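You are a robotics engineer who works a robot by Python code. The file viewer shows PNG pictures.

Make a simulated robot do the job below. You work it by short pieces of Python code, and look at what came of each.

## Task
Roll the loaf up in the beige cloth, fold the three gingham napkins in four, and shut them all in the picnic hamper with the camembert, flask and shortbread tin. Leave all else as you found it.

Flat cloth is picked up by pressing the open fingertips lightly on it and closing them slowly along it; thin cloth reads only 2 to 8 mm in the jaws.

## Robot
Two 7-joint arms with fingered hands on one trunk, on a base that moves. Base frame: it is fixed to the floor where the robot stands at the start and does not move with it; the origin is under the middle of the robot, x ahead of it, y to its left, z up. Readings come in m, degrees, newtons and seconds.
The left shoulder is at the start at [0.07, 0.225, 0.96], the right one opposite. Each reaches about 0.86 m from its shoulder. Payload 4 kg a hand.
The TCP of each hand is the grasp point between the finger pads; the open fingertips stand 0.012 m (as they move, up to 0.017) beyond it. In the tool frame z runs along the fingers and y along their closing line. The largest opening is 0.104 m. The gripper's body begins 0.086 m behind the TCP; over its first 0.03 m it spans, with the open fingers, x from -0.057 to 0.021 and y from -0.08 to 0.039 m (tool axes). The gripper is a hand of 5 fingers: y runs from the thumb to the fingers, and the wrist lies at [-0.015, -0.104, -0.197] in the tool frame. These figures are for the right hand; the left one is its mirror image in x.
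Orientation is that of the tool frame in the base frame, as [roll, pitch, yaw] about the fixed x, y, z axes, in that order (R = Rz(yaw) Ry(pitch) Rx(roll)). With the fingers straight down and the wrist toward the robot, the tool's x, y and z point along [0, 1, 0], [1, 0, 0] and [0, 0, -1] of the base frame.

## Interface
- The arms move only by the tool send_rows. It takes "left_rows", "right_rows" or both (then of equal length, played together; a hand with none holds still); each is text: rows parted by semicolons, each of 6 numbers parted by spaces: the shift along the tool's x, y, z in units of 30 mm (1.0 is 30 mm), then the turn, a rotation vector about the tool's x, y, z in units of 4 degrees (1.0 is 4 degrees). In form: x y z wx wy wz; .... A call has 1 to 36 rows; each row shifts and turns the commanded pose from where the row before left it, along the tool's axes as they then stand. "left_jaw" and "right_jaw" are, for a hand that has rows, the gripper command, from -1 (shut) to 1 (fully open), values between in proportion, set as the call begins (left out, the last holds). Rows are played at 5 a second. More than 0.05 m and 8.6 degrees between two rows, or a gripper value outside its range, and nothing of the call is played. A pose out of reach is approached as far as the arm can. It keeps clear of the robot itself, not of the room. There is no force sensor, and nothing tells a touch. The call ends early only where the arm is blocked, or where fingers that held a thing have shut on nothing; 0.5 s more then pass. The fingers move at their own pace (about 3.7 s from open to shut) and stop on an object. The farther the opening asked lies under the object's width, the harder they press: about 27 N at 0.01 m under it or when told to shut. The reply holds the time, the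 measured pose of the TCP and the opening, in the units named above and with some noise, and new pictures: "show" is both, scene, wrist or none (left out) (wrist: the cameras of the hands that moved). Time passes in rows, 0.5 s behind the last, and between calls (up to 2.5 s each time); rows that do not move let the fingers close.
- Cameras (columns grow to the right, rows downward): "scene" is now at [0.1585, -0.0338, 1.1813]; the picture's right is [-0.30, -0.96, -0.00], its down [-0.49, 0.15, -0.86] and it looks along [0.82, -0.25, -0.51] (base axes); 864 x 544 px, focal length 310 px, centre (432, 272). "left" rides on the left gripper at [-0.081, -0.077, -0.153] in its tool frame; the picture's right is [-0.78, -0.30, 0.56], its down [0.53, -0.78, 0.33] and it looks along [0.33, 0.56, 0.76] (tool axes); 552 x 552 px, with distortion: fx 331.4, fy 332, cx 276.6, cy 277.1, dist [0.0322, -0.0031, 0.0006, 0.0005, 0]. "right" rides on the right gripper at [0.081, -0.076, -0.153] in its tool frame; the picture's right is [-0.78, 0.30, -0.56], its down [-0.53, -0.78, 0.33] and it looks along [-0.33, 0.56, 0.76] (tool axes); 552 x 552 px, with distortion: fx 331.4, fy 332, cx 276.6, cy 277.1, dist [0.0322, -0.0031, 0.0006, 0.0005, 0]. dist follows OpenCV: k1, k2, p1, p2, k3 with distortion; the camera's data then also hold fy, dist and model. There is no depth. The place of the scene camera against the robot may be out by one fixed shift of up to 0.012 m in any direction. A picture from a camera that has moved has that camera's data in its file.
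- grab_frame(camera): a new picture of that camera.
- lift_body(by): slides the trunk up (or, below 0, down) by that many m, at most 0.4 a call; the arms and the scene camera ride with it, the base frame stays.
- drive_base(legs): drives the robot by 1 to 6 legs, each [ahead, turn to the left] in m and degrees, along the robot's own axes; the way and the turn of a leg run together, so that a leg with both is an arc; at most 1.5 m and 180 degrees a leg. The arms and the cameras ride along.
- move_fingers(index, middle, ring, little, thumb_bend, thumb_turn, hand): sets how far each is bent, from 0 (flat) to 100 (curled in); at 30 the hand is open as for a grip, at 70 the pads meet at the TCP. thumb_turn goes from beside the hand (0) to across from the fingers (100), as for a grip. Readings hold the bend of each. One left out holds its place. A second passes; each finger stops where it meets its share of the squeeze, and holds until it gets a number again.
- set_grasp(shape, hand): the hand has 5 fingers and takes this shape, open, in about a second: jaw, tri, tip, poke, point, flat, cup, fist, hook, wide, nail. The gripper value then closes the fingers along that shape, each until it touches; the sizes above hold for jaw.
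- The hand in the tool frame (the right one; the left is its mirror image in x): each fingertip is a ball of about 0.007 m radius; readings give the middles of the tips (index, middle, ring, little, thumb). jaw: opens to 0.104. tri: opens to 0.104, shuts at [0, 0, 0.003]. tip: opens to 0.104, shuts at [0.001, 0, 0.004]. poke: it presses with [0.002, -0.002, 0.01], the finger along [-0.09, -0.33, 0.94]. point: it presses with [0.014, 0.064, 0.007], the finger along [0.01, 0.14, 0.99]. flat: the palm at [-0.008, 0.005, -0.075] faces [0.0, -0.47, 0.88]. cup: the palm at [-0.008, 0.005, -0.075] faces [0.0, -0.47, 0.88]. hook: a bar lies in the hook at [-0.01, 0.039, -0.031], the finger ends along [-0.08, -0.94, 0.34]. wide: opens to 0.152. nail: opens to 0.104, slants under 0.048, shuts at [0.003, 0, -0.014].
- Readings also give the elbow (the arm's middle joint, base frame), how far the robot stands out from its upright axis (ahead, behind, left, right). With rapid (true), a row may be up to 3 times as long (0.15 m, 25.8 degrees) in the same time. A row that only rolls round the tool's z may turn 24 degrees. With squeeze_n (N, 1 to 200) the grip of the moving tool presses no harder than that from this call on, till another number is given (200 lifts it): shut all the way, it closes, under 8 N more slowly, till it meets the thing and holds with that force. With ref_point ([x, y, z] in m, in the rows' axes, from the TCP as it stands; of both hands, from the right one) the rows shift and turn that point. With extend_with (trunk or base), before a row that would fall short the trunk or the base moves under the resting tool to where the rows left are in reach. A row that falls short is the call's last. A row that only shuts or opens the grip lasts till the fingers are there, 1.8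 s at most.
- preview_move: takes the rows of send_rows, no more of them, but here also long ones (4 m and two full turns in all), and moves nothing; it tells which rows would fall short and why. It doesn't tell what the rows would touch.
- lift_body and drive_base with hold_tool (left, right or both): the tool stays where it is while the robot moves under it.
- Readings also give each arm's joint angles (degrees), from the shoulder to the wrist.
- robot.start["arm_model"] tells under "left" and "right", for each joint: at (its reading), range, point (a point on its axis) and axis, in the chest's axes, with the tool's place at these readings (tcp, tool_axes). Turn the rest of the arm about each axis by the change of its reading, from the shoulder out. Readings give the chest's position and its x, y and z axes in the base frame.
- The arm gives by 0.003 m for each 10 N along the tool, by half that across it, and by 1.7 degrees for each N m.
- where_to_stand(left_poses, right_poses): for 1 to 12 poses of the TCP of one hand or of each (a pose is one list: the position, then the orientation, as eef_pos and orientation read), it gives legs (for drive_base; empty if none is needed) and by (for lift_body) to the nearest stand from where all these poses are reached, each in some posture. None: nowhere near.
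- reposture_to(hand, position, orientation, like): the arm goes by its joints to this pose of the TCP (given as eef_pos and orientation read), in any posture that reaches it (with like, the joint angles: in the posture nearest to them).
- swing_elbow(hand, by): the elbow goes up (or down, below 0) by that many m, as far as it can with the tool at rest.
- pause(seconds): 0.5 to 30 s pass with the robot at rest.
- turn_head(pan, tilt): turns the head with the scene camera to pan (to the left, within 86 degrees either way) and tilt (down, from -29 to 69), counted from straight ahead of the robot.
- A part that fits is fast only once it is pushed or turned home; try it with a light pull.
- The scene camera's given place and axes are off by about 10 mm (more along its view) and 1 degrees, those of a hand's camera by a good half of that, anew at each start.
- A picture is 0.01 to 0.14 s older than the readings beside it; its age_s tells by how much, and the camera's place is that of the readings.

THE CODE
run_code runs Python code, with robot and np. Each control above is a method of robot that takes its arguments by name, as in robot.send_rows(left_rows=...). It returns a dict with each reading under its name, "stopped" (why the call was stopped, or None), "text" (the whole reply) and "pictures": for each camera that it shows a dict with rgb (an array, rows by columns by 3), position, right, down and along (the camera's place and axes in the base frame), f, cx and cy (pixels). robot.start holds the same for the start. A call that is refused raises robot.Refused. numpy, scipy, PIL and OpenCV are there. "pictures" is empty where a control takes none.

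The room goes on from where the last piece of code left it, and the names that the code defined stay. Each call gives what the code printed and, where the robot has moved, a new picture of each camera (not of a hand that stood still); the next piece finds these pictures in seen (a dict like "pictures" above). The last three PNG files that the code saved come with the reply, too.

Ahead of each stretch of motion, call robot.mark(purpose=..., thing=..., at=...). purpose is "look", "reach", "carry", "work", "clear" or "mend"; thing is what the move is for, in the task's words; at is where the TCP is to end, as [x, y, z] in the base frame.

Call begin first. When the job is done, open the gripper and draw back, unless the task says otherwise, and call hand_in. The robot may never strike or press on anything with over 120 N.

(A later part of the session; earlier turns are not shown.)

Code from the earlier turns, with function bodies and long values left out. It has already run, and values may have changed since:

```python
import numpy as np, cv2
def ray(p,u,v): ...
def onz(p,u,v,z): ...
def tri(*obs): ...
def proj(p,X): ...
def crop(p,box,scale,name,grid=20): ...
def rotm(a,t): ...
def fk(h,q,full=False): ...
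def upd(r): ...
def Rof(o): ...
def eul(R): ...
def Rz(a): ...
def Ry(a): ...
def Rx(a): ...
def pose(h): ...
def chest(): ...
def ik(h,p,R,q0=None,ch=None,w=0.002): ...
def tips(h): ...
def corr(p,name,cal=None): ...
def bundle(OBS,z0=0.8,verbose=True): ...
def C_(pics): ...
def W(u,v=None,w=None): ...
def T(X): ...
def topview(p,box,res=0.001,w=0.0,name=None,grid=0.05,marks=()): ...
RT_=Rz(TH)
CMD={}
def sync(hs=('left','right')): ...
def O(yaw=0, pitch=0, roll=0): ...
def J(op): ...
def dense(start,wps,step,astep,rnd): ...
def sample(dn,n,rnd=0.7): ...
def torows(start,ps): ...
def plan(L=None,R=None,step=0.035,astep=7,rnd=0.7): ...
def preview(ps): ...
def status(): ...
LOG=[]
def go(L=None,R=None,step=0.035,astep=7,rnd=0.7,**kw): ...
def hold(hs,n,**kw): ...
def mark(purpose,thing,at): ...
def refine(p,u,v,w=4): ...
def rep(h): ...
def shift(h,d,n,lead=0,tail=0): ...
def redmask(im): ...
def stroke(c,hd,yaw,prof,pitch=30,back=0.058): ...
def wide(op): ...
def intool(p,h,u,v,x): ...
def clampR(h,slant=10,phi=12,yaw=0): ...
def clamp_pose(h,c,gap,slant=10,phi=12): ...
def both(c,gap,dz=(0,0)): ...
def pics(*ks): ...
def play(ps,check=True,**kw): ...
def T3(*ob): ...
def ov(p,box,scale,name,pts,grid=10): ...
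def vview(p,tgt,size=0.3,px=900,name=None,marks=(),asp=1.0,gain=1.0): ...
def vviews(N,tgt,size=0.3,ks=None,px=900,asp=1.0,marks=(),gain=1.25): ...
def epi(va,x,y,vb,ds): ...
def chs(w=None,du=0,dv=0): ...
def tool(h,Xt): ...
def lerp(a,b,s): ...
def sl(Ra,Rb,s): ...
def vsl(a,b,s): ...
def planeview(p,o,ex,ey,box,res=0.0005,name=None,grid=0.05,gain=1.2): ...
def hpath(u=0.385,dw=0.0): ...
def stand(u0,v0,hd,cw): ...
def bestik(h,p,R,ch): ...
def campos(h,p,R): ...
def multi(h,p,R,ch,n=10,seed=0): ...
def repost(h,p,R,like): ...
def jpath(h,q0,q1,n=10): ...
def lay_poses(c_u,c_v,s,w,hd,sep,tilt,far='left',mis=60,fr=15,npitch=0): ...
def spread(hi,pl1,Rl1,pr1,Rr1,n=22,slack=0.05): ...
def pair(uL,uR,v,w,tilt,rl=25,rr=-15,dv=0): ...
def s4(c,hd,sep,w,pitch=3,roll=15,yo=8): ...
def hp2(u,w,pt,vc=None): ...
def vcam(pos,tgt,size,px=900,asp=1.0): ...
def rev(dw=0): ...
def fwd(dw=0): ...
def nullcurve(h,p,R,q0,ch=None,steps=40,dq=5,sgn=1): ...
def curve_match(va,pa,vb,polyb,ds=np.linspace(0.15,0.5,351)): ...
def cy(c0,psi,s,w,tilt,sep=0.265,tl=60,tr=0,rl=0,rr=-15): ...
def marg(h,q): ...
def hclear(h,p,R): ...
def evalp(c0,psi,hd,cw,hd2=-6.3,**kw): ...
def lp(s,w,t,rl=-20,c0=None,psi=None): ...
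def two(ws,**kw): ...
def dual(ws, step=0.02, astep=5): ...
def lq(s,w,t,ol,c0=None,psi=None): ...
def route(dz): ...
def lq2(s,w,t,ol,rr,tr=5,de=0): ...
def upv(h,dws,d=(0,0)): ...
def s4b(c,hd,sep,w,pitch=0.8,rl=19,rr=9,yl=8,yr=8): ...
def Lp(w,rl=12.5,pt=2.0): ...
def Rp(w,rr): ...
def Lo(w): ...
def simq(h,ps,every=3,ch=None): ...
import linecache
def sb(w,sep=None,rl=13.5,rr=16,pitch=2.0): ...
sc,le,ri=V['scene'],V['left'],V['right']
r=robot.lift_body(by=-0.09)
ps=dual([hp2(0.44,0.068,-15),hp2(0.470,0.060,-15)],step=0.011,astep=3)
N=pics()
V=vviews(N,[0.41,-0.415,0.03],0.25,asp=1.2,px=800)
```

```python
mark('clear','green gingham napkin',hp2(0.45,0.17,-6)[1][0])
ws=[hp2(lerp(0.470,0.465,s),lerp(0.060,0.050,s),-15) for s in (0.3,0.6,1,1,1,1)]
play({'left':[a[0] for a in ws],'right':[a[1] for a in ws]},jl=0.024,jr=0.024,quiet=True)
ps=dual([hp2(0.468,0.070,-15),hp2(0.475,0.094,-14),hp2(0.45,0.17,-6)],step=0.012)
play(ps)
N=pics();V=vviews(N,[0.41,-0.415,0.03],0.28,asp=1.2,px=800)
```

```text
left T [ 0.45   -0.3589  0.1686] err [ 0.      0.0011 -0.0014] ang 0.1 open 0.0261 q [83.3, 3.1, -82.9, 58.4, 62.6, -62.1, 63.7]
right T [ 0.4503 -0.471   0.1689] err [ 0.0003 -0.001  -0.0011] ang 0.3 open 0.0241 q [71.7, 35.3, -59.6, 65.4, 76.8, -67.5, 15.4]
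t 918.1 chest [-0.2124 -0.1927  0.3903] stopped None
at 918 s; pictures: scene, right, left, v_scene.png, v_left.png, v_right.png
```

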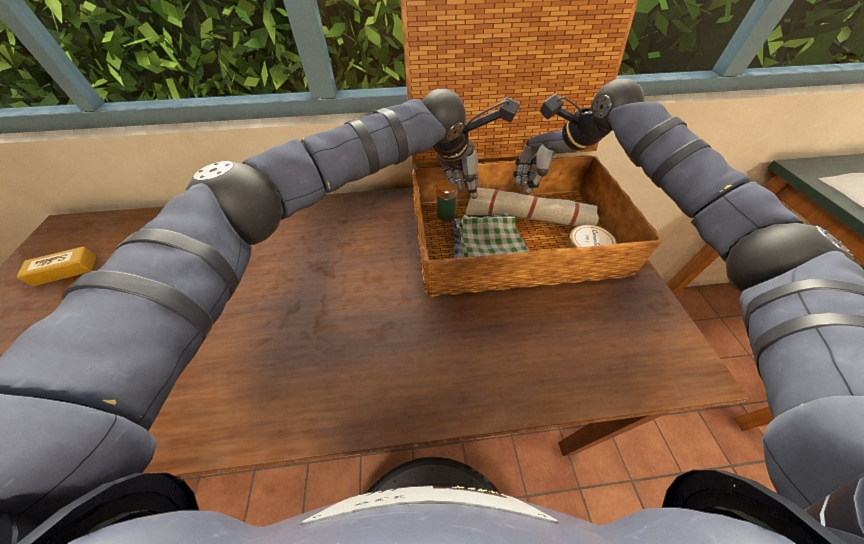

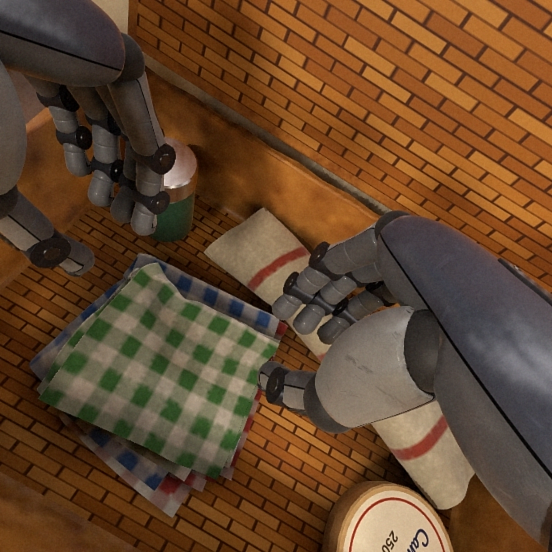

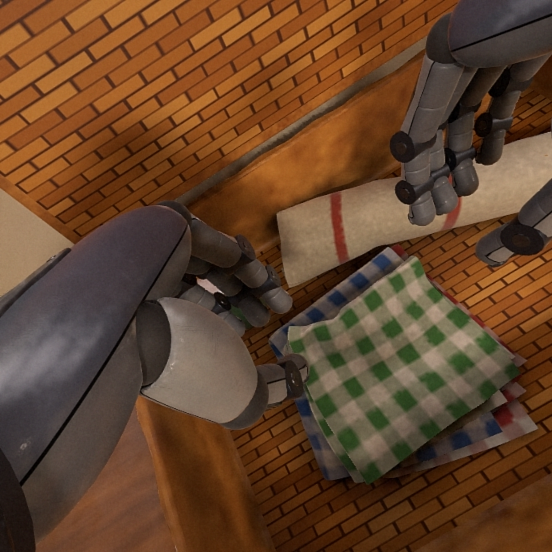

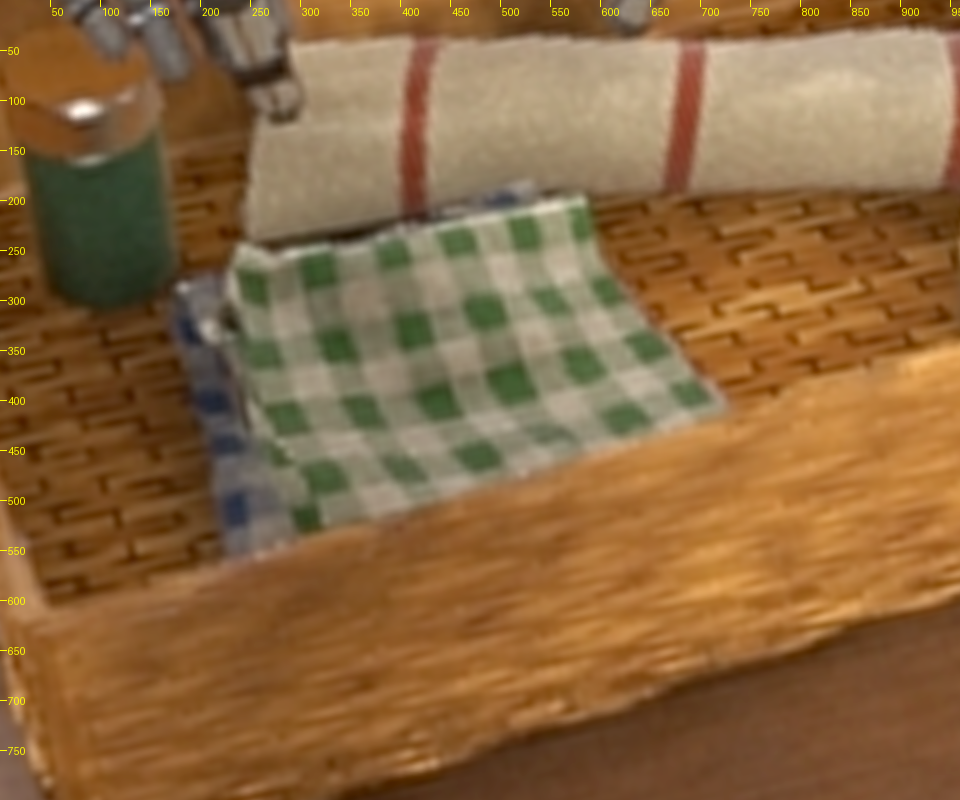

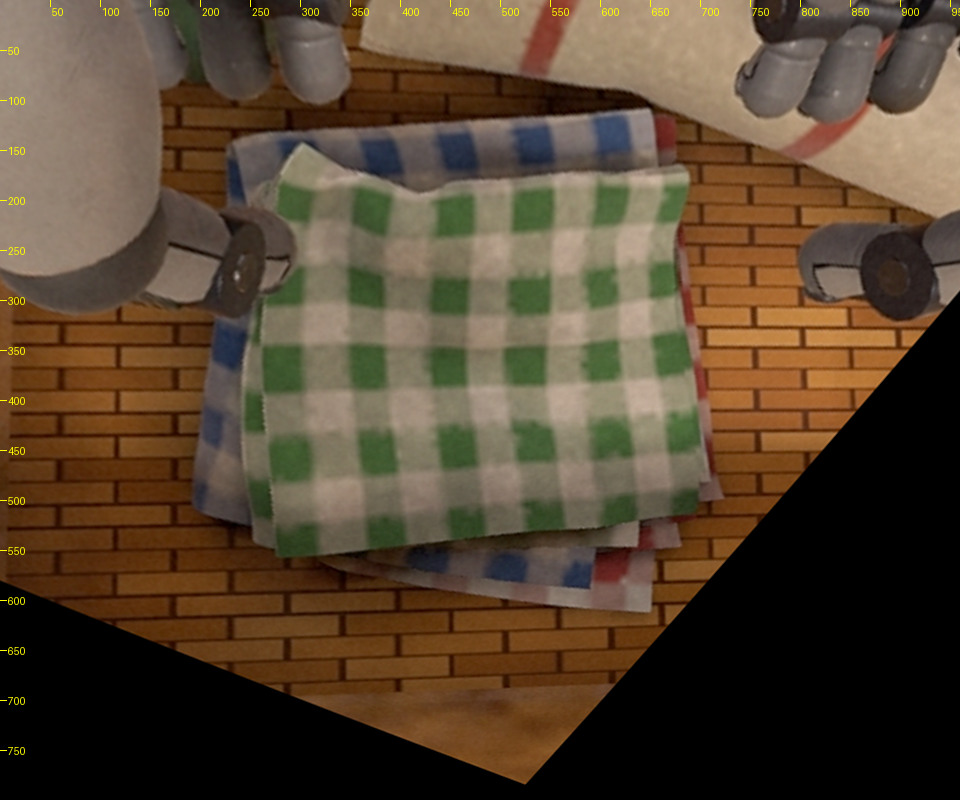

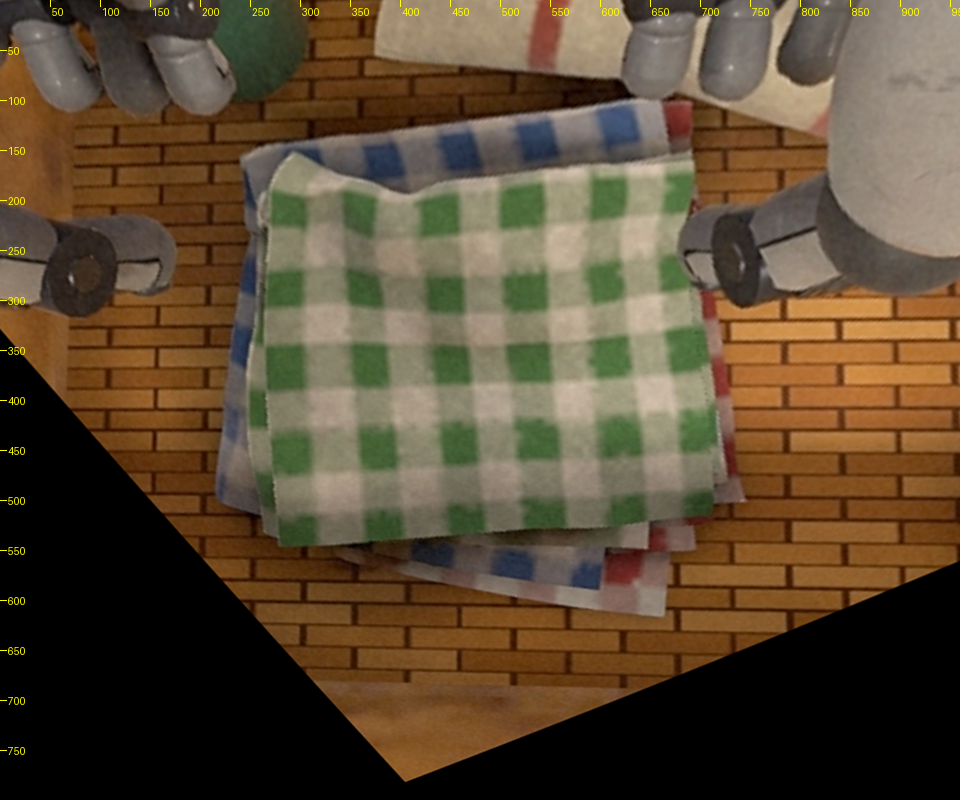

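```python
print(LOG[-1][-1500:])
print('origin',T([0,0,0]))
N=pics()
topview(N['right'],(0.27,0.65,-0.76,-0.30),0.0005,w=0.008,name='topr.png')
topview(N['scene'],(0.3,0.7,0.45,0.85),0.0005,w=0.0,name='tin.png')
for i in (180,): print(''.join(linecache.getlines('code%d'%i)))
import re
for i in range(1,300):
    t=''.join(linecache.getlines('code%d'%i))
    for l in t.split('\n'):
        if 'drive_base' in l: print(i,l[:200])
```

```text
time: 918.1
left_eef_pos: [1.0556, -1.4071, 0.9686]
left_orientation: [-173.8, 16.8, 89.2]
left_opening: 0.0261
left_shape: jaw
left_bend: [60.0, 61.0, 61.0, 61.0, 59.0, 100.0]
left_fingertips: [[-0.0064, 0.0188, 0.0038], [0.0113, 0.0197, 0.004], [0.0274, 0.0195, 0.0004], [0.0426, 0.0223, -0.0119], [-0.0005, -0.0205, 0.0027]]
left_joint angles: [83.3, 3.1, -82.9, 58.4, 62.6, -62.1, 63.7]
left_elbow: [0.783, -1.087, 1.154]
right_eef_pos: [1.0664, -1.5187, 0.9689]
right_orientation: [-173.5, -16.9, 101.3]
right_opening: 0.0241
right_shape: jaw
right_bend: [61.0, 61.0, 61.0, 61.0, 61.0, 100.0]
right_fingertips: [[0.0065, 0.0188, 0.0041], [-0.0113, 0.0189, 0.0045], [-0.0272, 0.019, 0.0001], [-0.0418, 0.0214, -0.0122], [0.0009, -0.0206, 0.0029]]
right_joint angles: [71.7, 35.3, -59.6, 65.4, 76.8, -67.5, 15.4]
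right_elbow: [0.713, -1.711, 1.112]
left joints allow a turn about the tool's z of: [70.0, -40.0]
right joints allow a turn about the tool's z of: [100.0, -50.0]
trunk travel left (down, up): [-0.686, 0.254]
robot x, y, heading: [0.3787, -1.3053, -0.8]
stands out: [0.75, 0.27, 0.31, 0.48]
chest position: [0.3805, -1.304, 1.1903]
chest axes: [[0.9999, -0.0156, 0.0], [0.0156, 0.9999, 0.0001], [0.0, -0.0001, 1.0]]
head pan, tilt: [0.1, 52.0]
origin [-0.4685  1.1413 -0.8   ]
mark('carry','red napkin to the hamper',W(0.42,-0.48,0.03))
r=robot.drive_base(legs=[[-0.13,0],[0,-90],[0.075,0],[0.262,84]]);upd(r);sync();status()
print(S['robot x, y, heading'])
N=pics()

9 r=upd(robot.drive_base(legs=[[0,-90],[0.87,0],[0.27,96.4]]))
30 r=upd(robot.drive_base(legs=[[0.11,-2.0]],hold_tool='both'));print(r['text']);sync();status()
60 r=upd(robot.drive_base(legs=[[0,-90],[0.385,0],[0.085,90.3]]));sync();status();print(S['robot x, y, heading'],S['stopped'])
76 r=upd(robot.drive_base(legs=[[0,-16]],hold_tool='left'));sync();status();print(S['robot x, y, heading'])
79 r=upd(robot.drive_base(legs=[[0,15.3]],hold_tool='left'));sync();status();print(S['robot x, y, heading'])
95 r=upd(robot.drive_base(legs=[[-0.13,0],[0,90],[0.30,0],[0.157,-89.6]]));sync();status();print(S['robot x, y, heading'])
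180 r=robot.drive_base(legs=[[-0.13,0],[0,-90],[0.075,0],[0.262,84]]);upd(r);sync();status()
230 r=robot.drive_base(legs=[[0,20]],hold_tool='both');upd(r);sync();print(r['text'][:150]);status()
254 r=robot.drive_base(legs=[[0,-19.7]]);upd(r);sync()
at 918 s; pictures: topr.png, tin.png
```

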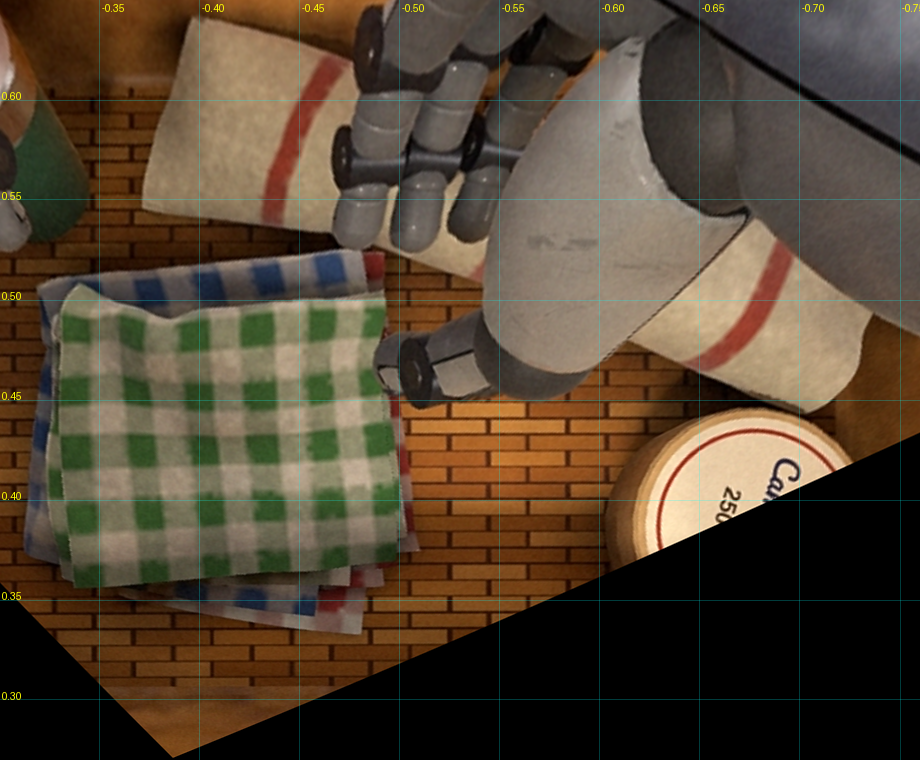

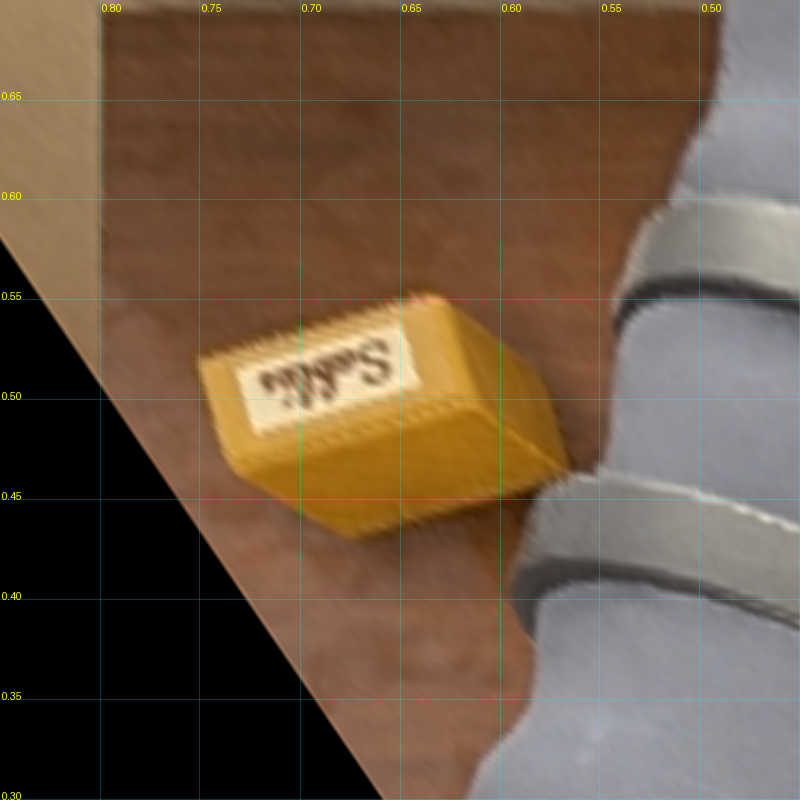

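```python
for cw in (0.39,0.47):
  for vb in (0.25,0.35):
    ch=stand(-0.30,vb,90,cw)
    print(cw,vb,'tin',ik('right',W(0.472,0.63,0.022),O(16,0,5),[30,60,-40,80,60,-60,20],ch))
  for vb in (-0.5,-0.6,-0.7):
    ch=stand(-0.30,vb,90,cw)
    print(cw,vb,'gap',ik('right',W(0.415,-0.558,0.028),O(90,0,5),[30,60,-40,80,60,-60,-20],ch))
    for p,pt in [((0.733,-0.494,0.475),50),((0.62,-0.494,0.495),50),((0.36,-0.494,0.38),55),((0.25,-0.494,0.125),60)]:
        print('   lid',p,ik('right',W(p),O(0,pt,0),[30,60,-40,80,60,-60,20],ch)[:3])
```

```text
0.39 0.25 tin (array([-12.9,  62.2,  21.7,  69.8,  35.7, -59.5,  55.8]), 0.0, 0.0, array([ 0.764, -0.767,  1.043]))
0.39 0.35 tin (array([ 33.5, 102.8, -84.7,  81.8,  53.4, -24. ,  97.7]), 0.0, 0.0, array([ 0.787, -0.679,  1.236]))
0.39 -0.5 gap (array([123.9, 143.2, -92. ,  50.6,  94.3, -92.6, -89.6]), 0.0, 0.0, array([ 0.772, -1.715,  1.049]))
   lid (0.733, -0.494, 0.475) (array([ 68.8,  82.5,  64.5,  43.4,  -8.4, -39.1, -36.8]), 0.0, 0.0)
   lid (0.62, -0.494, 0.495) (array([ 50. ,  69. ,  78.4,  82.8,  -6.7, -64.7, -36.1]), 0.0, 0.0)
   lid (0.36, -0.494, 0.38) (array([102.5,  44.3,  79.4, 142. ,  -6.9, -98.9, -95.6]), 0.0141, 2.3)
   lid (0.25, -0.494, 0.125) (array([  49.2,  119.6, -145. ,  142. ,  -26.4, -113. ,  166.7]), 0.0421, 14.8)
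0.39 -0.6 gap (array([ 119.5,  140.6, -106. ,   63.9,  105.6,  -78.1,  -76.7]), 0.0, 0.0, array([ 0.792, -1.814,  1.066]))
   lid (0.733, -0.494, 0.475) (array([ 43. ,  77.9,  62.7,  46. , -10.2, -38.6,  -7.9]), 0.0, 0.0)
   lid (0.62, -0.494, 0.495) (array([ 34.8,  64. ,  71.5,  84.5, -10. , -63. , -13.1]), 0.0, 0.0)
   lid (0.36, -0.494, 0.38) (array([139.6, 145. , -89.9, 142. ,   0. , -89.1,  39.9]), 0.0276, 3.9)
   lid (0.25, -0.494, 0.125) (array([  72. ,  120.4, -145. ,  142. ,  -29.9, -113. ,  142.5]), 0.042, 13.1)
0.39 -0.7 gap (array([ 115.4,  131.5, -116.8,   69.3,  113.8,  -64.2,  -67.7]), 0.0, 0.0, array([ 0.833, -1.883,  1.094]))
   lid (0.733, -0.494, 0.475) (array([ 37. ,  83.8,  28.7,  39.2,  -6.7, -39.1,  29.7]), 0.0, 0.0)
   lid (0.62, -0.494, 0.495) (array([ 28.3,  65.3,  56.4,  80.4, -14.8, -63.3,  10.3]), 0.0, 0.0)
   lid (0.36, -0.494, 0.38) (array([  66.9,  129.6,  -73.6,  142. ,    8.7, -103.8,  102.3]), 0.0005, 0.1)
   lid (0.25, -0.494, 0.125) (array([ -43.2,  115.8,  -24.5,  137.6,   27.9, -113. ,  170. ]), 0.0359, 17.9)
0.47 0.25 tin (array([  2.9,  74.8, -30. ,  58.4,  49.3, -36.5,  77.2]), 0.0, 0.0, array([ 0.781, -0.729,  1.175]))
0.47 0.35 tin (array([ 11. ,  91.8, -71.2,  71.7,  38.9, -18.5, 116. ]), 0.0, 0.0, array([ 0.788, -0.642,  1.263]))
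0.47 -0.5 gap (array([ 136.7,  139.8,  -90. ,   34.7,   79.7,  -91.4, -101.9]), 0.0, 0.0, array([ 0.782, -1.669,  1.096]))
   lid (0.733, -0.494, 0.475) (array([ 36.8,  74.6,  97.6,  49.8,  -0.1, -36.7, -44.1]), 0.0, 0.0)
   lid (0.62, -0.494, 0.495) (array([ 25.7,  59.6,  97. ,  87.9,   2.3, -60.3, -33. ]), 0.0, 0.0)
   lid (0.36, -0.494, 0.38) (array([  26.1,  145. , -117.9,  142. ,  -23.6,  -94.3,  170. ]), 0.0102, 2.2)
   lid (0.25, -0.494, 0.125) (array([  50.5,  104.3, -145. ,  135. ,  -10.9, -113. ,  170. ]), 0.0523, 21.3)
0.47 -0.6 gap (array([ 134.5,  141. , -109.3,   52. ,   94.7,  -78.9,  -85.6]), 0.0, 0.0, array([ 0.786, -1.775,  1.094]))
   lid (0.733, -0.494, 0.475) (array([ 19. ,  69.1,  81.7,  52.2,  -6.3, -34.5,  -5.9]), 0.0, 0.0)
   lid (0.62, -0.494, 0.495) (array([ 18.3,  54.4,  82.6,  89.6,  -5.9, -57.3,  -8.9]), 0.0, 0.0)
   lid (0.36, -0.494, 0.38) (array([-64. ,  22. ,  69.8, 142. , -22.8, -75.6,  77.6]), 0.0222, 1.5)
   lid (0.25, -0.494, 0.125) (array([  60.7,   98.7, -145. ,  131.8,  -10.6, -113. ,  167.3]), 0.041, 20.3)
0.47 -0.7 gap (array([ 135.7,  135. , -123.1,   58.2,  100.4,  -67.8,  -74.6]), 0.0, 0.0, array([ 0.816, -1.85 ,  1.104]))
   lid (0.733, -0.494, 0.475) (array([ 16.8,  72.7,  55.4,  46.2, -15.3, -35.7,  29.6]), 0.0, 0.0)
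   lid (0.62, -0.494, 0.495) (array([ 15.9,  55.7,  65.5,  85.5, -15.7, -57.8,  14. ]), 0.0, 0.0)
   lid (0.36, -0.494, 0.38) (array([ -5.8,  14.7,  56.8, 140.7, -34.9, -69.8,  27.5]), 0.0, 0.0)
   lid (0.25, -0.494, 0.125) (array([ -38.6,   38. ,   -6.6,  116.2,  -63.9, -113. ,  108.2]), 0.0, 0.0)
at 918 s; pictures: none, as the robot has not moved
```

```python
def body2w(x,y,w,yaw,pt,rl):
    c,C=chest();hd=np.degrees(np.arctan2(*(C[:,0]@RT_)[[1,0]]));t=T(c)
    a=np.radians(hd);return W(t[0]+x*np.cos(a)-y*np.sin(a),t[1]+x*np.sin(a)+y*np.cos(a),w),O(yaw+hd,pt,rl)
ps=plan(L=[(W(0.39,-0.30,0.215),O(-10,0,-22)),body2w(0.40,0.16,0.22,-5,25,-25)],R=[(W(0.40,-0.52,0.215),O(0,0,15)),body2w(0.46,-0.53,0.21,-55,12,5)],step=0.035,astep=7)
print(len(ps['left']),preview(ps)[:120]);qL=simq('left',ps['left'],4);qR=simq('right',ps['right'],4)
def simq2(h,q,path,ch,n=8,pr=True):
    out=[]
    for a,b in zip(path[:-1],path[1:]):
        for i in range(1,n+1):
            r_=ik(h,lerp(a[0],b[0],i/n),sl(a[1],b[1],i/n),q,ch);q=r_[0]
        if pr: print('  ',T(b[0]).round(3),q,r_[1],r_[2],T(r_[3]).round(2))
    return q
ch=stand(-0.27,0.19,90,0.39)
P0=(W(-0.27+0.53,0.19+0.46,0.21),O(35,12,5))
q=simq2('right',qR,[P0,(W(0.46,0.63,0.10),O(16,0,5)),(W(0.472,0.63,0.022),O(16,0,5)),(W(0.45,0.63,0.12),O(20,0,5)),(W(0.12,0.74,0.22),O(110,0,10))],ch)
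for (u0,v0,hd) in [(-0.214,-0.33,25),(-0.214,-0.27,20)]:
    ch=stand(u0,v0,hd,0.39);print(u0,v0,hd)
    a=np.radians(hd);P1=(W(u0+0.55*np.cos(a)+0.39*np.sin(a),v0+0.55*np.sin(a)-0.39*np.cos(a),0.22),O(20+hd,0,10))
    q2=simq2('right',q,[P1,(W(0.415,-0.558,0.17),O(90,0,5)),(W(0.415,-0.558,0.028),O(90,0,5)),(W(0.415,-0.558,0.17),O(90,0,5))],ch)
    ch=stand(u0,v0,hd,0.47)
    q3=simq2('right',q2,[(W(0.415,-0.558,0.25),O(90,0,5)),(W(0.62,-0.494,0.50),O(0,45,0)),(W(0.733,-0.494,0.475),O(0,45,0)),(W(0.62,-0.494,0.495),O(0,45,0)),(W(0.48,-0.494,0.465),O(0,45,0)),(W(0.36,-0.494,0.385),O(0,45,0)),(W(0.28,-0.494,0.26),O(0,45,0)),(W(0.25,-0.494,0.125),O(0,45,0))],ch)
```

```text
14 left hand would fall short: row 11, 12, 13, 14 (row 11: joint 4 at its end (1 is at the shoulder); short by 0.005 m and 
left 0 [ 83.4   4.2 -82.8  60.5  62.4 -62.4  64.6] 0.0 [ 0.21 -0.01  0.36]
left 4 [ 82.1  28.6 -80.7 101.6  52.2 -64.4  80.9] 0.0 [0.19 0.13 0.35]
left 8 [ 75.3  52.5 -79.9 132.8  35.5 -62.4  90. ] 0.0 [0.12 0.25 0.34]
left 12 [ 51.7  84.1 -66.6 142.   30.7 -28.4  81. ] 0.0305 [-0.04  0.34  0.36]
left 13 [ 52.5  86.  -68.6 142.   28.8 -25.4  82.3] 0.0316 [-0.05  0.34  0.37]
right 0 [ 71.5  36.5 -59.4  67.4  76.5 -67.3  16.6] 0.0 [ 0.07 -0.63  0.31]
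right 4 [ 66.5  59.8 -56.4  97.7  65.3 -67.   42.3] 0.0 [-0.03 -0.72  0.33]
right 8 [ 60.4  79.4 -56.4 114.9  51.1 -71.5  69.5] 0.0 [-0.13 -0.75  0.36]
right 12 [ 56.4  94.  -59.9 121.1  41.4 -76.9  90.5] 0.0 [-0.2  -0.75  0.4 ]
right 13 [ 56.3  94.6 -60.1 121.1  41.1 -77.2  91.3] 0.0 [-0.21 -0.75  0.4 ]
   [0.46 0.63 0.1 ] [ 50.9  88.9 -67.4  77.   56.5 -56.2  79.3] 0.0 0.0 [0.28 0.28 0.38]
   [0.472 0.63  0.022] [ 45.5  82.4 -71.6  67.5  54.7 -46.   82.8] 0.0 0.0 [0.28 0.31 0.35]
   [0.45 0.63 0.12] [ 51.5  91.4 -66.1  80.5  58.2 -56.3  75.4] 0.0 0.0 [0.29 0.27 0.39]
   [0.12 0.74 0.22] [ 64.9  74.2 -55.2  93.   95.2 -64.3  -2. ] 0.0 0.0 [0.27 0.36 0.36]
-0.214 -0.33 25
   [ 0.415 -0.558  0.17 ] [ 57.3  77.2 -53.3  76.4 118.3 -83.2 -67.9] 0.0 0.0 [ 0.15 -0.76  0.35]
   [ 0.415 -0.558  0.028] [ 44.7  70.9 -57.9  68.  120.5 -70.  -81.5] 0.0 0.0 [ 0.16 -0.74  0.31]
   [ 0.415 -0.558  0.17 ] [ 57.2  77.2 -53.1  76.4 118.3 -83.2 -67.9] 0.0 0.0 [ 0.15 -0.76  0.35]
   [ 0.62  -0.494  0.5  ] [ 68.2  63.1 -42.5  92.4  20.9 -58.4  50.2] 0.0 0.0 [ 0.21 -0.7   0.42]
   [ 0.733 -0.494  0.475] [ 76.7  47.8 -46.1  57.8  19.9 -39.8  39.2] 0.0 0.0 [ 0.25 -0.62  0.43]
   [ 0.62  -0.494  0.495] [ 67.4  63.3 -42.5  92.6  20.5 -58.1  50.9] 0.0 0.0 [ 0.21 -0.7   0.42]
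   [ 0.48  -0.494  0.465] [ 55.9  82.8 -41.4 125.7  19.7 -69.9  71.5] 0.0 0.0 [ 0.13 -0.78  0.45]
   [ 0.36  -0.494  0.385] [ 68.6  95.2 -70.7 142.   11.5 -70.1  88.9] 0.0382 4.6 [ 0.08 -0.81  0.48]
   [ 0.28  -0.494  0.26 ] [ 14.7  82.1 -74.4 142.  -54.3 -95.4 115.8] 0.0355 8.6 [ 0.1  -0.79  0.41]
   [ 0.25  -0.494  0.125] [  7.5  70.9 -80.2 132.6 -58.2 -98.  118.2] 0.0 0.0 [ 0.09 -0.77  0.34]
-0.214 -0.27 20
   [ 0.415 -0.558  0.17 ] [ 61.2  70.8 -52.6  66.1 114.7 -91.1 -74.5] 0.0 0.0 [ 0.14 -0.71  0.34]
   [ 0.415 -0.558  0.028] [ 48.5  64.4 -55.6  56.7 116.2 -79.  -87.9] 0.0 0.0 [ 0.15 -0.69  0.29]
   [ 0.415 -0.558  0.17 ] [ 61.1  70.7 -52.4  66.1 114.6 -91.1 -74.4] 0.0 0.0 [ 0.14 -0.71  0.34]
   [ 0.62  -0.494  0.5  ] [ 68.4  60.8 -41.2  87.5  25.3 -52.4  43.9] 0.0 0.0 [ 0.18 -0.67  0.42]
   [ 0.733 -0.494  0.475] [ 79.2  43.7 -45.8  49.7  27.4 -33.7  29.1] 0.0 0.0 [ 0.23 -0.58  0.44]
   [ 0.62  -0.494  0.495] [ 67.7  61.  -41.2  87.7  24.8 -52.   44.6] 0.0 0.0 [ 0.18 -0.67  0.42]
   [ 0.48  -0.494  0.465] [ 53.2  84.1 -39.1 121.6  22.3 -60.2  68.9] 0.0 0.0 [ 0.08 -0.75  0.45]
   [ 0.36  -0.494  0.385] [ 64.1 102.4 -70.9 142.    4.4 -57.8  94.3] 0.018 2.5 [-0.   -0.78  0.5 ]
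   [ 0.28  -0.494  0.26 ] [  7.2  95.8 -65.8 142.  -51.5 -82.2 128. ] 0.0258 5.8 [ 0.05 -0.77  0.49]
   [ 0.25  -0.494  0.125] [  2.6  77.8 -74.6 130.6 -59.6 -88.7 124.8] 0.0 0.0 [ 0.05 -0.75  0.38]
at 918 s; pictures: scene
```

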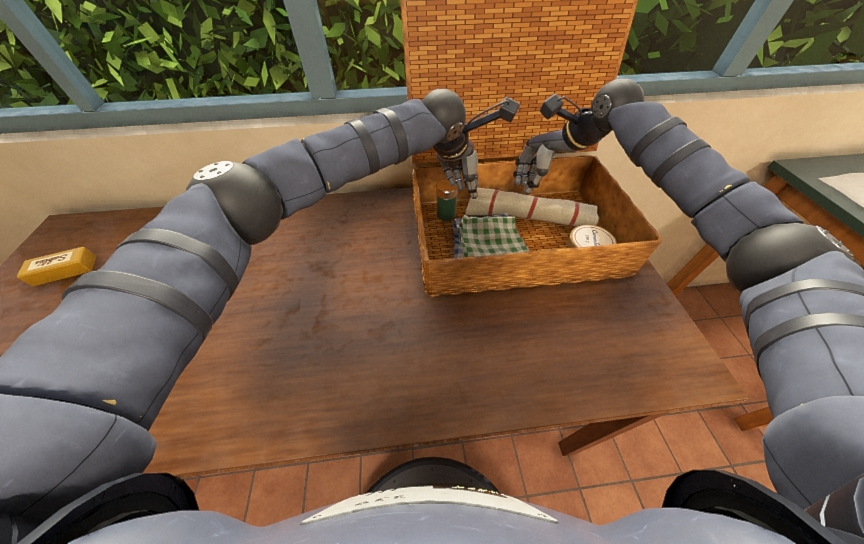

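```python
dz=0.10
sav=dict(CMD)
for h in CMD: CMD[h]=(sav[h][0]+[0,0,dz],sav[h][1])
try:
    ch=stand(-0.212,-0.1925,-6.3,0.39+dz)
    ps=plan(L=[body2w(0.45,0.17,0.20,-5,20,-25)],R=[body2w(0.50,-0.45,0.21,-45,10,12)],step=0.035,astep=7)
    qL=simq('left',ps['left'],4,ch);qR=simq('right',ps['right'],4,ch)
    print([round(hclear('left',*x),3) for x in ps['left']]);print([round(hclear('right',*x),3) for x in ps['right']])
finally: CMD.update(sav)
for vb in (0.19,0.26):
    ch=stand(-0.27,vb,90,0.49)
    P0=(W(-0.27+0.45,vb+0.50,0.21),O(45,10,12))
    q=simq2('right',qR,[P0,(W(0.46,0.63,0.10),O(16,3,5)),(W(0.472,0.63,0.022),O(16,3,5)),(W(0.45,0.63,0.12),O(20,0,5)),(W(0.12,vb+0.53,0.22),O(110,0,10))],ch)
for (u0,v0,hd) in [(-0.214,-0.30,14),(-0.214,-0.35,14)]:
    ch=stand(u0,v0,hd,0.49);print(u0,v0,hd)
    a=np.radians(hd);P1=(W(u0+0.53*np.cos(a)+0.39*np.sin(a),v0+0.53*np.sin(a)-0.39*np.cos(a),0.22),O(20+hd,0,10))
    q2=simq2('right',q,[P1,(W(0.415,-0.558,0.17),O(90,0,0)),(W(0.415,-0.558,0.028),O(90,0,0)),(W(0.415,-0.558,0.17),O(90,0,0))],ch)
    q3=simq2('right',q2,[(W(0.415,-0.558,0.17),O(90,0,0)),(W(0.62,-0.494,0.50),O(0,52,0)),(W(0.733,-0.494,0.475),O(0,52,0)),(W(0.62,-0.494,0.495),O(0,52,0)),(W(0.48,-0.494,0.465),O(0,45,0)),(W(0.36,-0.494,0.385),O(0,45,0)),(W(0.28,-0.494,0.26),O(0,45,0)),(W(0.25,-0.494,0.125),O(0,45,0))],ch)
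```

```text
left 0 [ 83.2   4.3 -83.   60.6  62.1 -62.2  64.8] 0.0 [ 0.21 -0.01  0.45]
left 4 [ 76.1  30.2 -84.8 100.2  44.  -59.5  81.8] 0.0 [0.18 0.14 0.42]
left 8 [ 63.9  54.7 -84.9 124.8  22.  -50.4  90.5] 0.0 [0.1  0.26 0.4 ]
left 12 [ 48.7  74.1 -83.4 133.7  -4.4 -35.5 103.4] 0.0 [-0.    0.32  0.42]
right 0 [ 71.2  36.5 -59.5  67.4  76.2 -67.1  17. ] 0.0 [ 0.07 -0.63  0.41]
right 4 [ 60.7  57.2 -58.9  95.8  59.  -62.4  48.4] 0.0 [-0.02 -0.71  0.4 ]
right 8 [ 49.3  74.3 -58.5 112.8  39.8 -61.7  79.2] 0.0 [-0.12 -0.74  0.43]
right 12 [ 41.8  84.5 -61.  119.5  26.4 -63.9 102.2] 0.0 [-0.16 -0.75  0.46]
[0.152, 0.146, 0.139, 0.132, 0.125, 0.118, 0.116, 0.12, 0.129, 0.144, 0.164, 0.183, 0.187]
[0.153, 0.148, 0.142, 0.136, 0.13, 0.124, 0.118, 0.112, 0.107, 0.105, 0.106, 0.109, 0.11]
   [0.46 0.63 0.1 ] [ 37.   81.1 -65.8  70.5  45.3 -45.8  92.2] 0.0 0.0 [0.28 0.31 0.44]
   [0.472 0.63  0.022] [ 34.   70.4 -67.6  54.4  43.1 -36.6  92.2] 0.0 0.0 [0.26 0.34 0.39]
   [0.45 0.63 0.12] [ 38.   84.1 -64.9  73.1  52.3 -45.3  83.8] 0.0 0.0 [0.28 0.3  0.45]
   [0.12 0.72 0.22] [ 49.6  76.7 -55.8  95.8  94.  -49.3  -5.2] 0.0 0.0 [0.27 0.34 0.44]
   [0.46 0.63 0.1 ] [ 31.5  92.  -72.4  81.9  42.2 -39.  105. ] 0.0 0.0 [0.29 0.34 0.49]
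   [0.472 0.63  0.022] [ 28.3  81.  -75.1  67.6  37.  -31.9 109.3] 0.0 0.0 [0.28 0.37 0.43]
   [0.45 0.63 0.12] [ 32.2  95.2 -71.3  84.2  50.1 -37.   95.1] 0.0 0.0 [0.29 0.33 0.5 ]
   [0.12 0.79 0.22] [ 47.   76.2 -52.5  95.8  93.3 -50.1  -5.1] 0.0 0.0 [0.27 0.41 0.44]
-0.214 -0.3 14
   [ 0.415 -0.558  0.17 ] [ 52.8  57.9 -51.   65.5 106.7 -79.  -79. ] 0.0 0.0 [ 0.13 -0.73  0.39]
   [ 0.415 -0.558  0.028] [ 45.8  46.  -52.5  44.7 106.3 -71.4 -96.4] 0.0 0.0 [ 0.14 -0.68  0.33]
   [ 0.415 -0.558  0.17 ] [ 52.8  57.9 -51.   65.5 106.7 -78.9 -79. ] 0.0 0.0 [ 0.13 -0.73  0.39]
   [ 0.62  -0.494  0.5  ] [ 57.5  39.3 -25.1  86.3   6.8 -49.3  37.4] 0.0 0.0 [ 0.18 -0.64  0.36]
   [ 0.733 -0.494  0.475] [ 72.8  27.1 -30.3  45.6   5.9 -25.8  31.5] 0.0 0.0 [ 0.22 -0.57  0.42]
   [ 0.62  -0.494  0.495] [ 56.7  39.2 -24.8  86.4   6.3 -48.9  37.6] 0.0 0.0 [ 0.18 -0.64  0.36]
   [ 0.48  -0.494  0.465] [ 41.3  50.6 -18.  118.7  12.4 -71.1  44.6] 0.0 0.0 [ 0.12 -0.71  0.34]
   [ 0.36  -0.494  0.385] [ 53.2  81.4 -61.3 142.   -1.  -73.2  88.3] 0.0048 0.3 [ 0.04 -0.8   0.46]
   [ 0.28  -0.494  0.26 ] [ 27.8  77.9 -76.2 142.  -42.7 -82.2 107.3] 0.0133 2.4 [ 0.03 -0.8   0.41]
   [ 0.25  -0.494  0.125] [ 17.1  66.6 -84.  126.1 -57.7 -85.6 116.8] 0.0 0.0 [ 0.02 -0.78  0.35]
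-0.214 -0.35 14
   [ 0.415 -0.558  0.17 ] [ 53.8  55.  -52.7  69.9 104.3 -75.8 -72.4] 0.0 0.0 [ 0.14 -0.76  0.38]
   [ 0.415 -0.558  0.028] [ 45.8  44.1 -54.1  50.6 104.1 -67.6 -89.3] 0.0 0.0 [ 0.14 -0.72  0.33]
   [ 0.415 -0.558  0.17 ] [ 53.8  55.  -52.7  69.9 104.3 -75.8 -72.4] 0.0 0.0 [ 0.14 -0.76  0.38]
   [ 0.62  -0.494  0.5  ] [ 59.5  33.5 -27.9  85.8   0.8 -52.7  40.1] 0.0 0.0 [ 0.19 -0.66  0.36]
   [ 0.733 -0.494  0.475] [ 73.6  22.2 -31.2  44.8  -2.8 -28.1  38.5] 0.0 0.0 [ 0.23 -0.59  0.42]
   [ 0.62  -0.494  0.495] [ 58.9  33.6 -27.9  85.9   0.3 -52.3  40.6] 0.0 0.0 [ 0.19 -0.66  0.36]
   [ 0.48  -0.494  0.465] [ 46.1  42.3 -23.5 118.2   5.8 -76.8  44.1] 0.0 0.0 [ 0.15 -0.71  0.33]
   [ 0.36  -0.494  0.385] [ 46.   65.8 -51.7 142.   -3.4 -84.9  78. ] 0.0014 0.1 [ 0.09 -0.81  0.4 ]
   [ 0.28  -0.494  0.26 ] [ 37.   65.2 -83.  142.  -39.6 -92.2  98. ] 0.0107 1.9 [ 0.07 -0.81  0.37]
   [ 0.25  -0.494  0.125] [ 24.9  57.9 -90.8 125.6 -54.8 -91.6 110.9] 0.0 0.0 [ 0.05 -0.79  0.32]
at 918 s; pictures: none, as the robot has not moved
```

```python
mark('reach','shortbread tin',W(0.472,0.63,0.022))
r=robot.lift_body(by=0.10);upd(r);sync()
ps=plan(L=[body2w(0.47,0.17,0.19,-5,20,-25)],R=[body2w(0.53,-0.38,0.21,-35,8,12)],step=0.035,astep=7)
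play(ps,jl=0.03,jr=0.088)
r=robot.turn_head(pan=-35,tilt=48);upd(r)
r=robot.drive_base(legs=[[-0.10,96.3],[0.43,0]]);upd(r);sync();status()
c,C=chest();print('heading',np.degrees(np.arctan2(*(C[:,0]@RT_)[[1,0]])))
N=pics()
topview(N['scene'],(0.33,0.63,0.48,0.80),0.0004,w=0.0,name='tin0.png')
topview(N['right'],(0.33,0.63,0.48,0.80),0.0004,w=0.036,name='tinr.png');None
```

```text
left T [ 0.2742 -0.0751  0.1899] err [ 0.0002  0.0002 -0.0001] ang 0.2 open 0.0307 q [47.4, 71.2, -81.3, 129.0, -3.5, -33.5, 102.0]
right T [ 0.2739 -0.628   0.2107] err [0.0006 0.0006 0.0007] ang 0.2 open 0.0893 q [45.4, 75.0, -60.2, 118.5, 28.9, -66.1, 92.7]
t 923.3 chest [-0.212  -0.1927  0.4914] stopped None
left T [-0.4652  0.6431  0.1902] err [0. 0. 0.] ang 0.0 open 0.0307 q [47.3, 71.2, -81.3, 129.0, -3.4, -33.5, 102.0]
right T [0.0827 0.714  0.2114] err [0. 0. 0.] ang 0.0 open 0.0893 q [45.3, 75.3, -60.1, 118.6, 29.1, -65.6, 92.3]
t 932.1 chest [-0.286   0.1759  0.4914] stopped None
heading 91.1401320338424
at 932 s; pictures: scene, right, left, tin0.png, tinr.png
```

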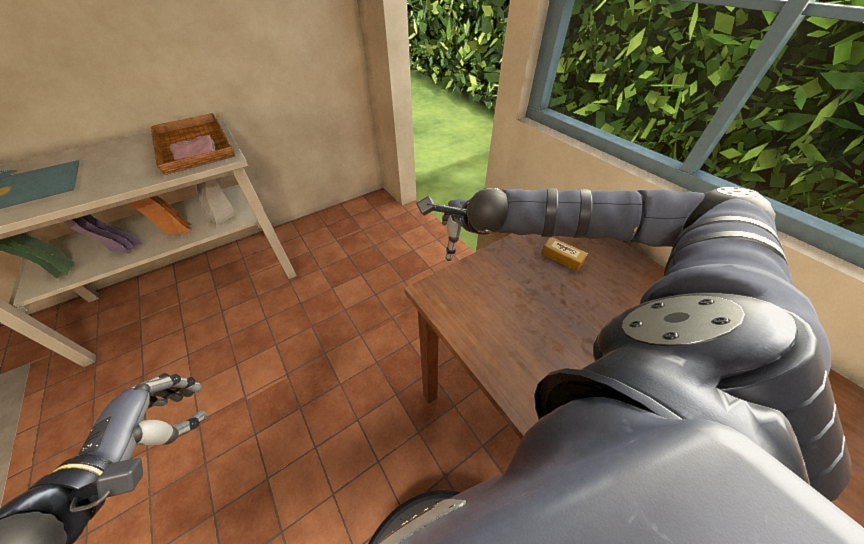

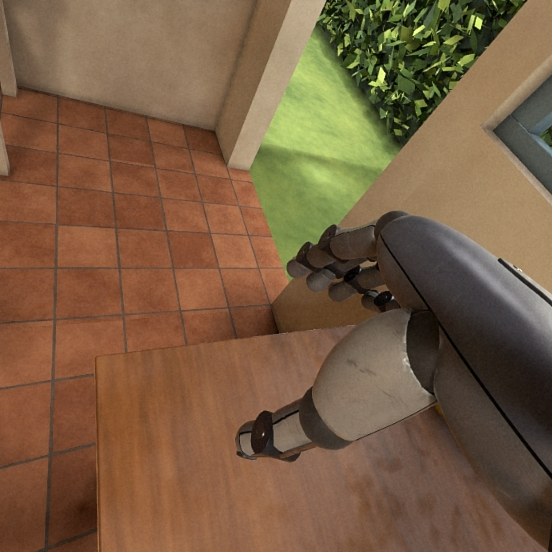

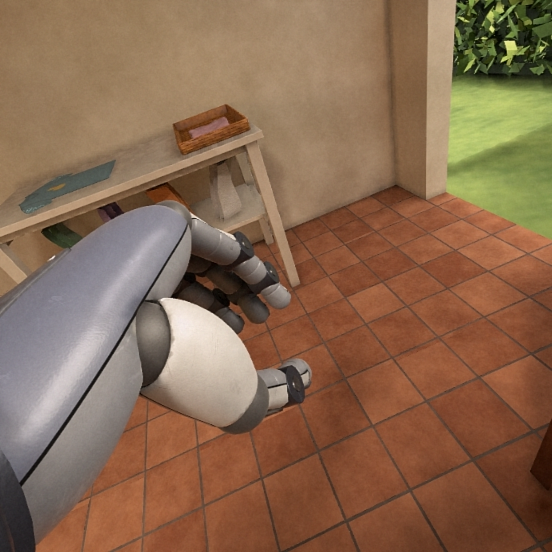

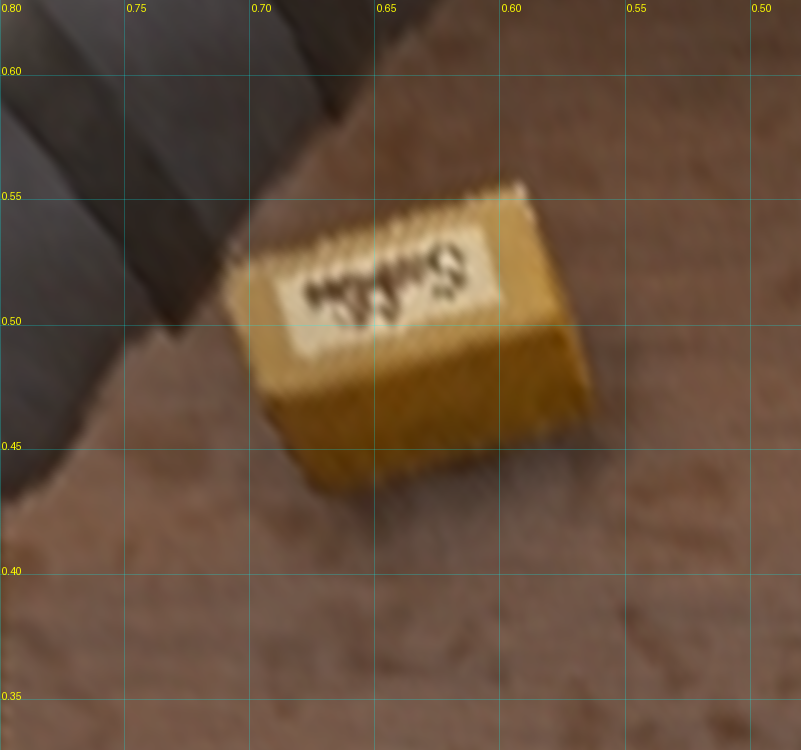

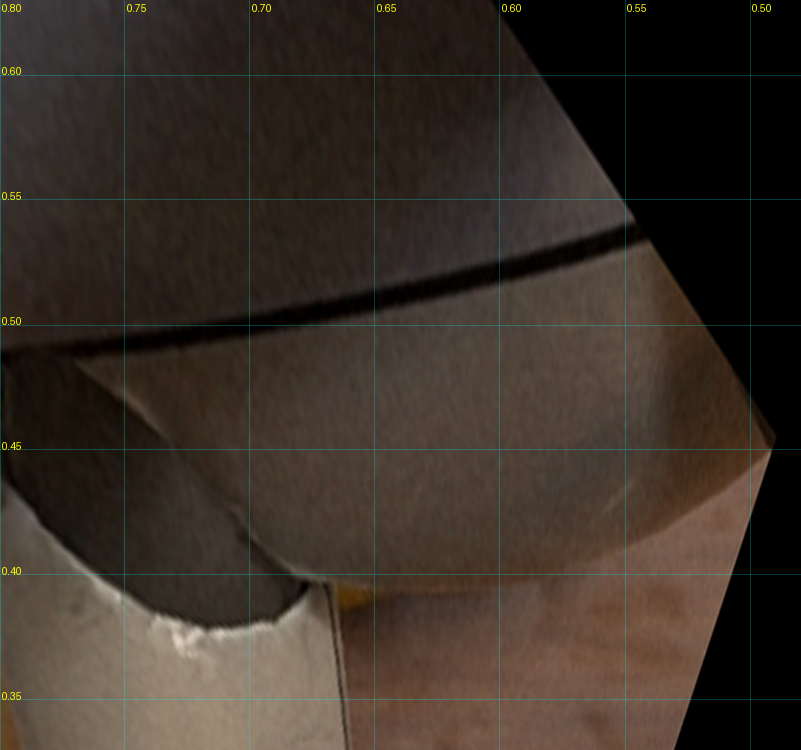

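```python
ps=plan(R=[(W(0.36,0.65,0.16),O(25,4,7)),(W(0.466,0.626,0.085),O(15,2,4))],step=0.035,astep=6)
print(preview(ps)[:100]);simq('right',ps['right'],4)
play(ps)
N=pics()
topview(N['right'],(0.38,0.58,0.52,0.73),0.00025,w=0.036,name='tinr.png',grid=0.02)
V=vviews(N,[0.472,0.625,0.03],0.2,asp=1.2,px=800,ks=['scene','right'])
```

```text
every row is in reach
right fingertips at the last pose, as now bent (base frame): [[1.025, -0.401, 
right 0 [ 45.1  75.7 -60.1 118.3  29.2 -65.3  92.5] 0.0 [0.25 0.33 0.43]
right 4 [ 41.4  85.2 -61.5 110.2  33.2 -58.8  97.3] 0.0 [0.26 0.29 0.46]
right 8 [ 39.3  88.4 -63.3  94.9  39.8 -53.2  96.7] 0.0 [0.27 0.28 0.48]
right 12 [ 37.3  80.7 -65.2  68.7  47.2 -45.5  89.1] 0.0 [0.26 0.31 0.44]
right 14 [ 37.5  76.9 -65.3  59.4  50.  -43.3  84.7] 0.0 [0.25 0.32 0.42]
left T [-0.4652  0.6434  0.19  ] err [ 0.      0.0003 -0.0002] ang 0.1 open 0.0307 q [47.4, 71.2, -81.3, 129.1, -3.2, -33.6, 101.9]
right T [0.4662 0.6266 0.0847] err [ 0.0002  0.0006 -0.0003] ang 0.2 open 0.0893 q [38.3, 76.9, -66.1, 59.3, 50.3, -43.5, 84.6]
t 935.4 chest [-0.2861  0.1765  0.4907] stopped None
at 935 s; pictures: scene, right, tinr.png, v_scene.png, v_right.png
```

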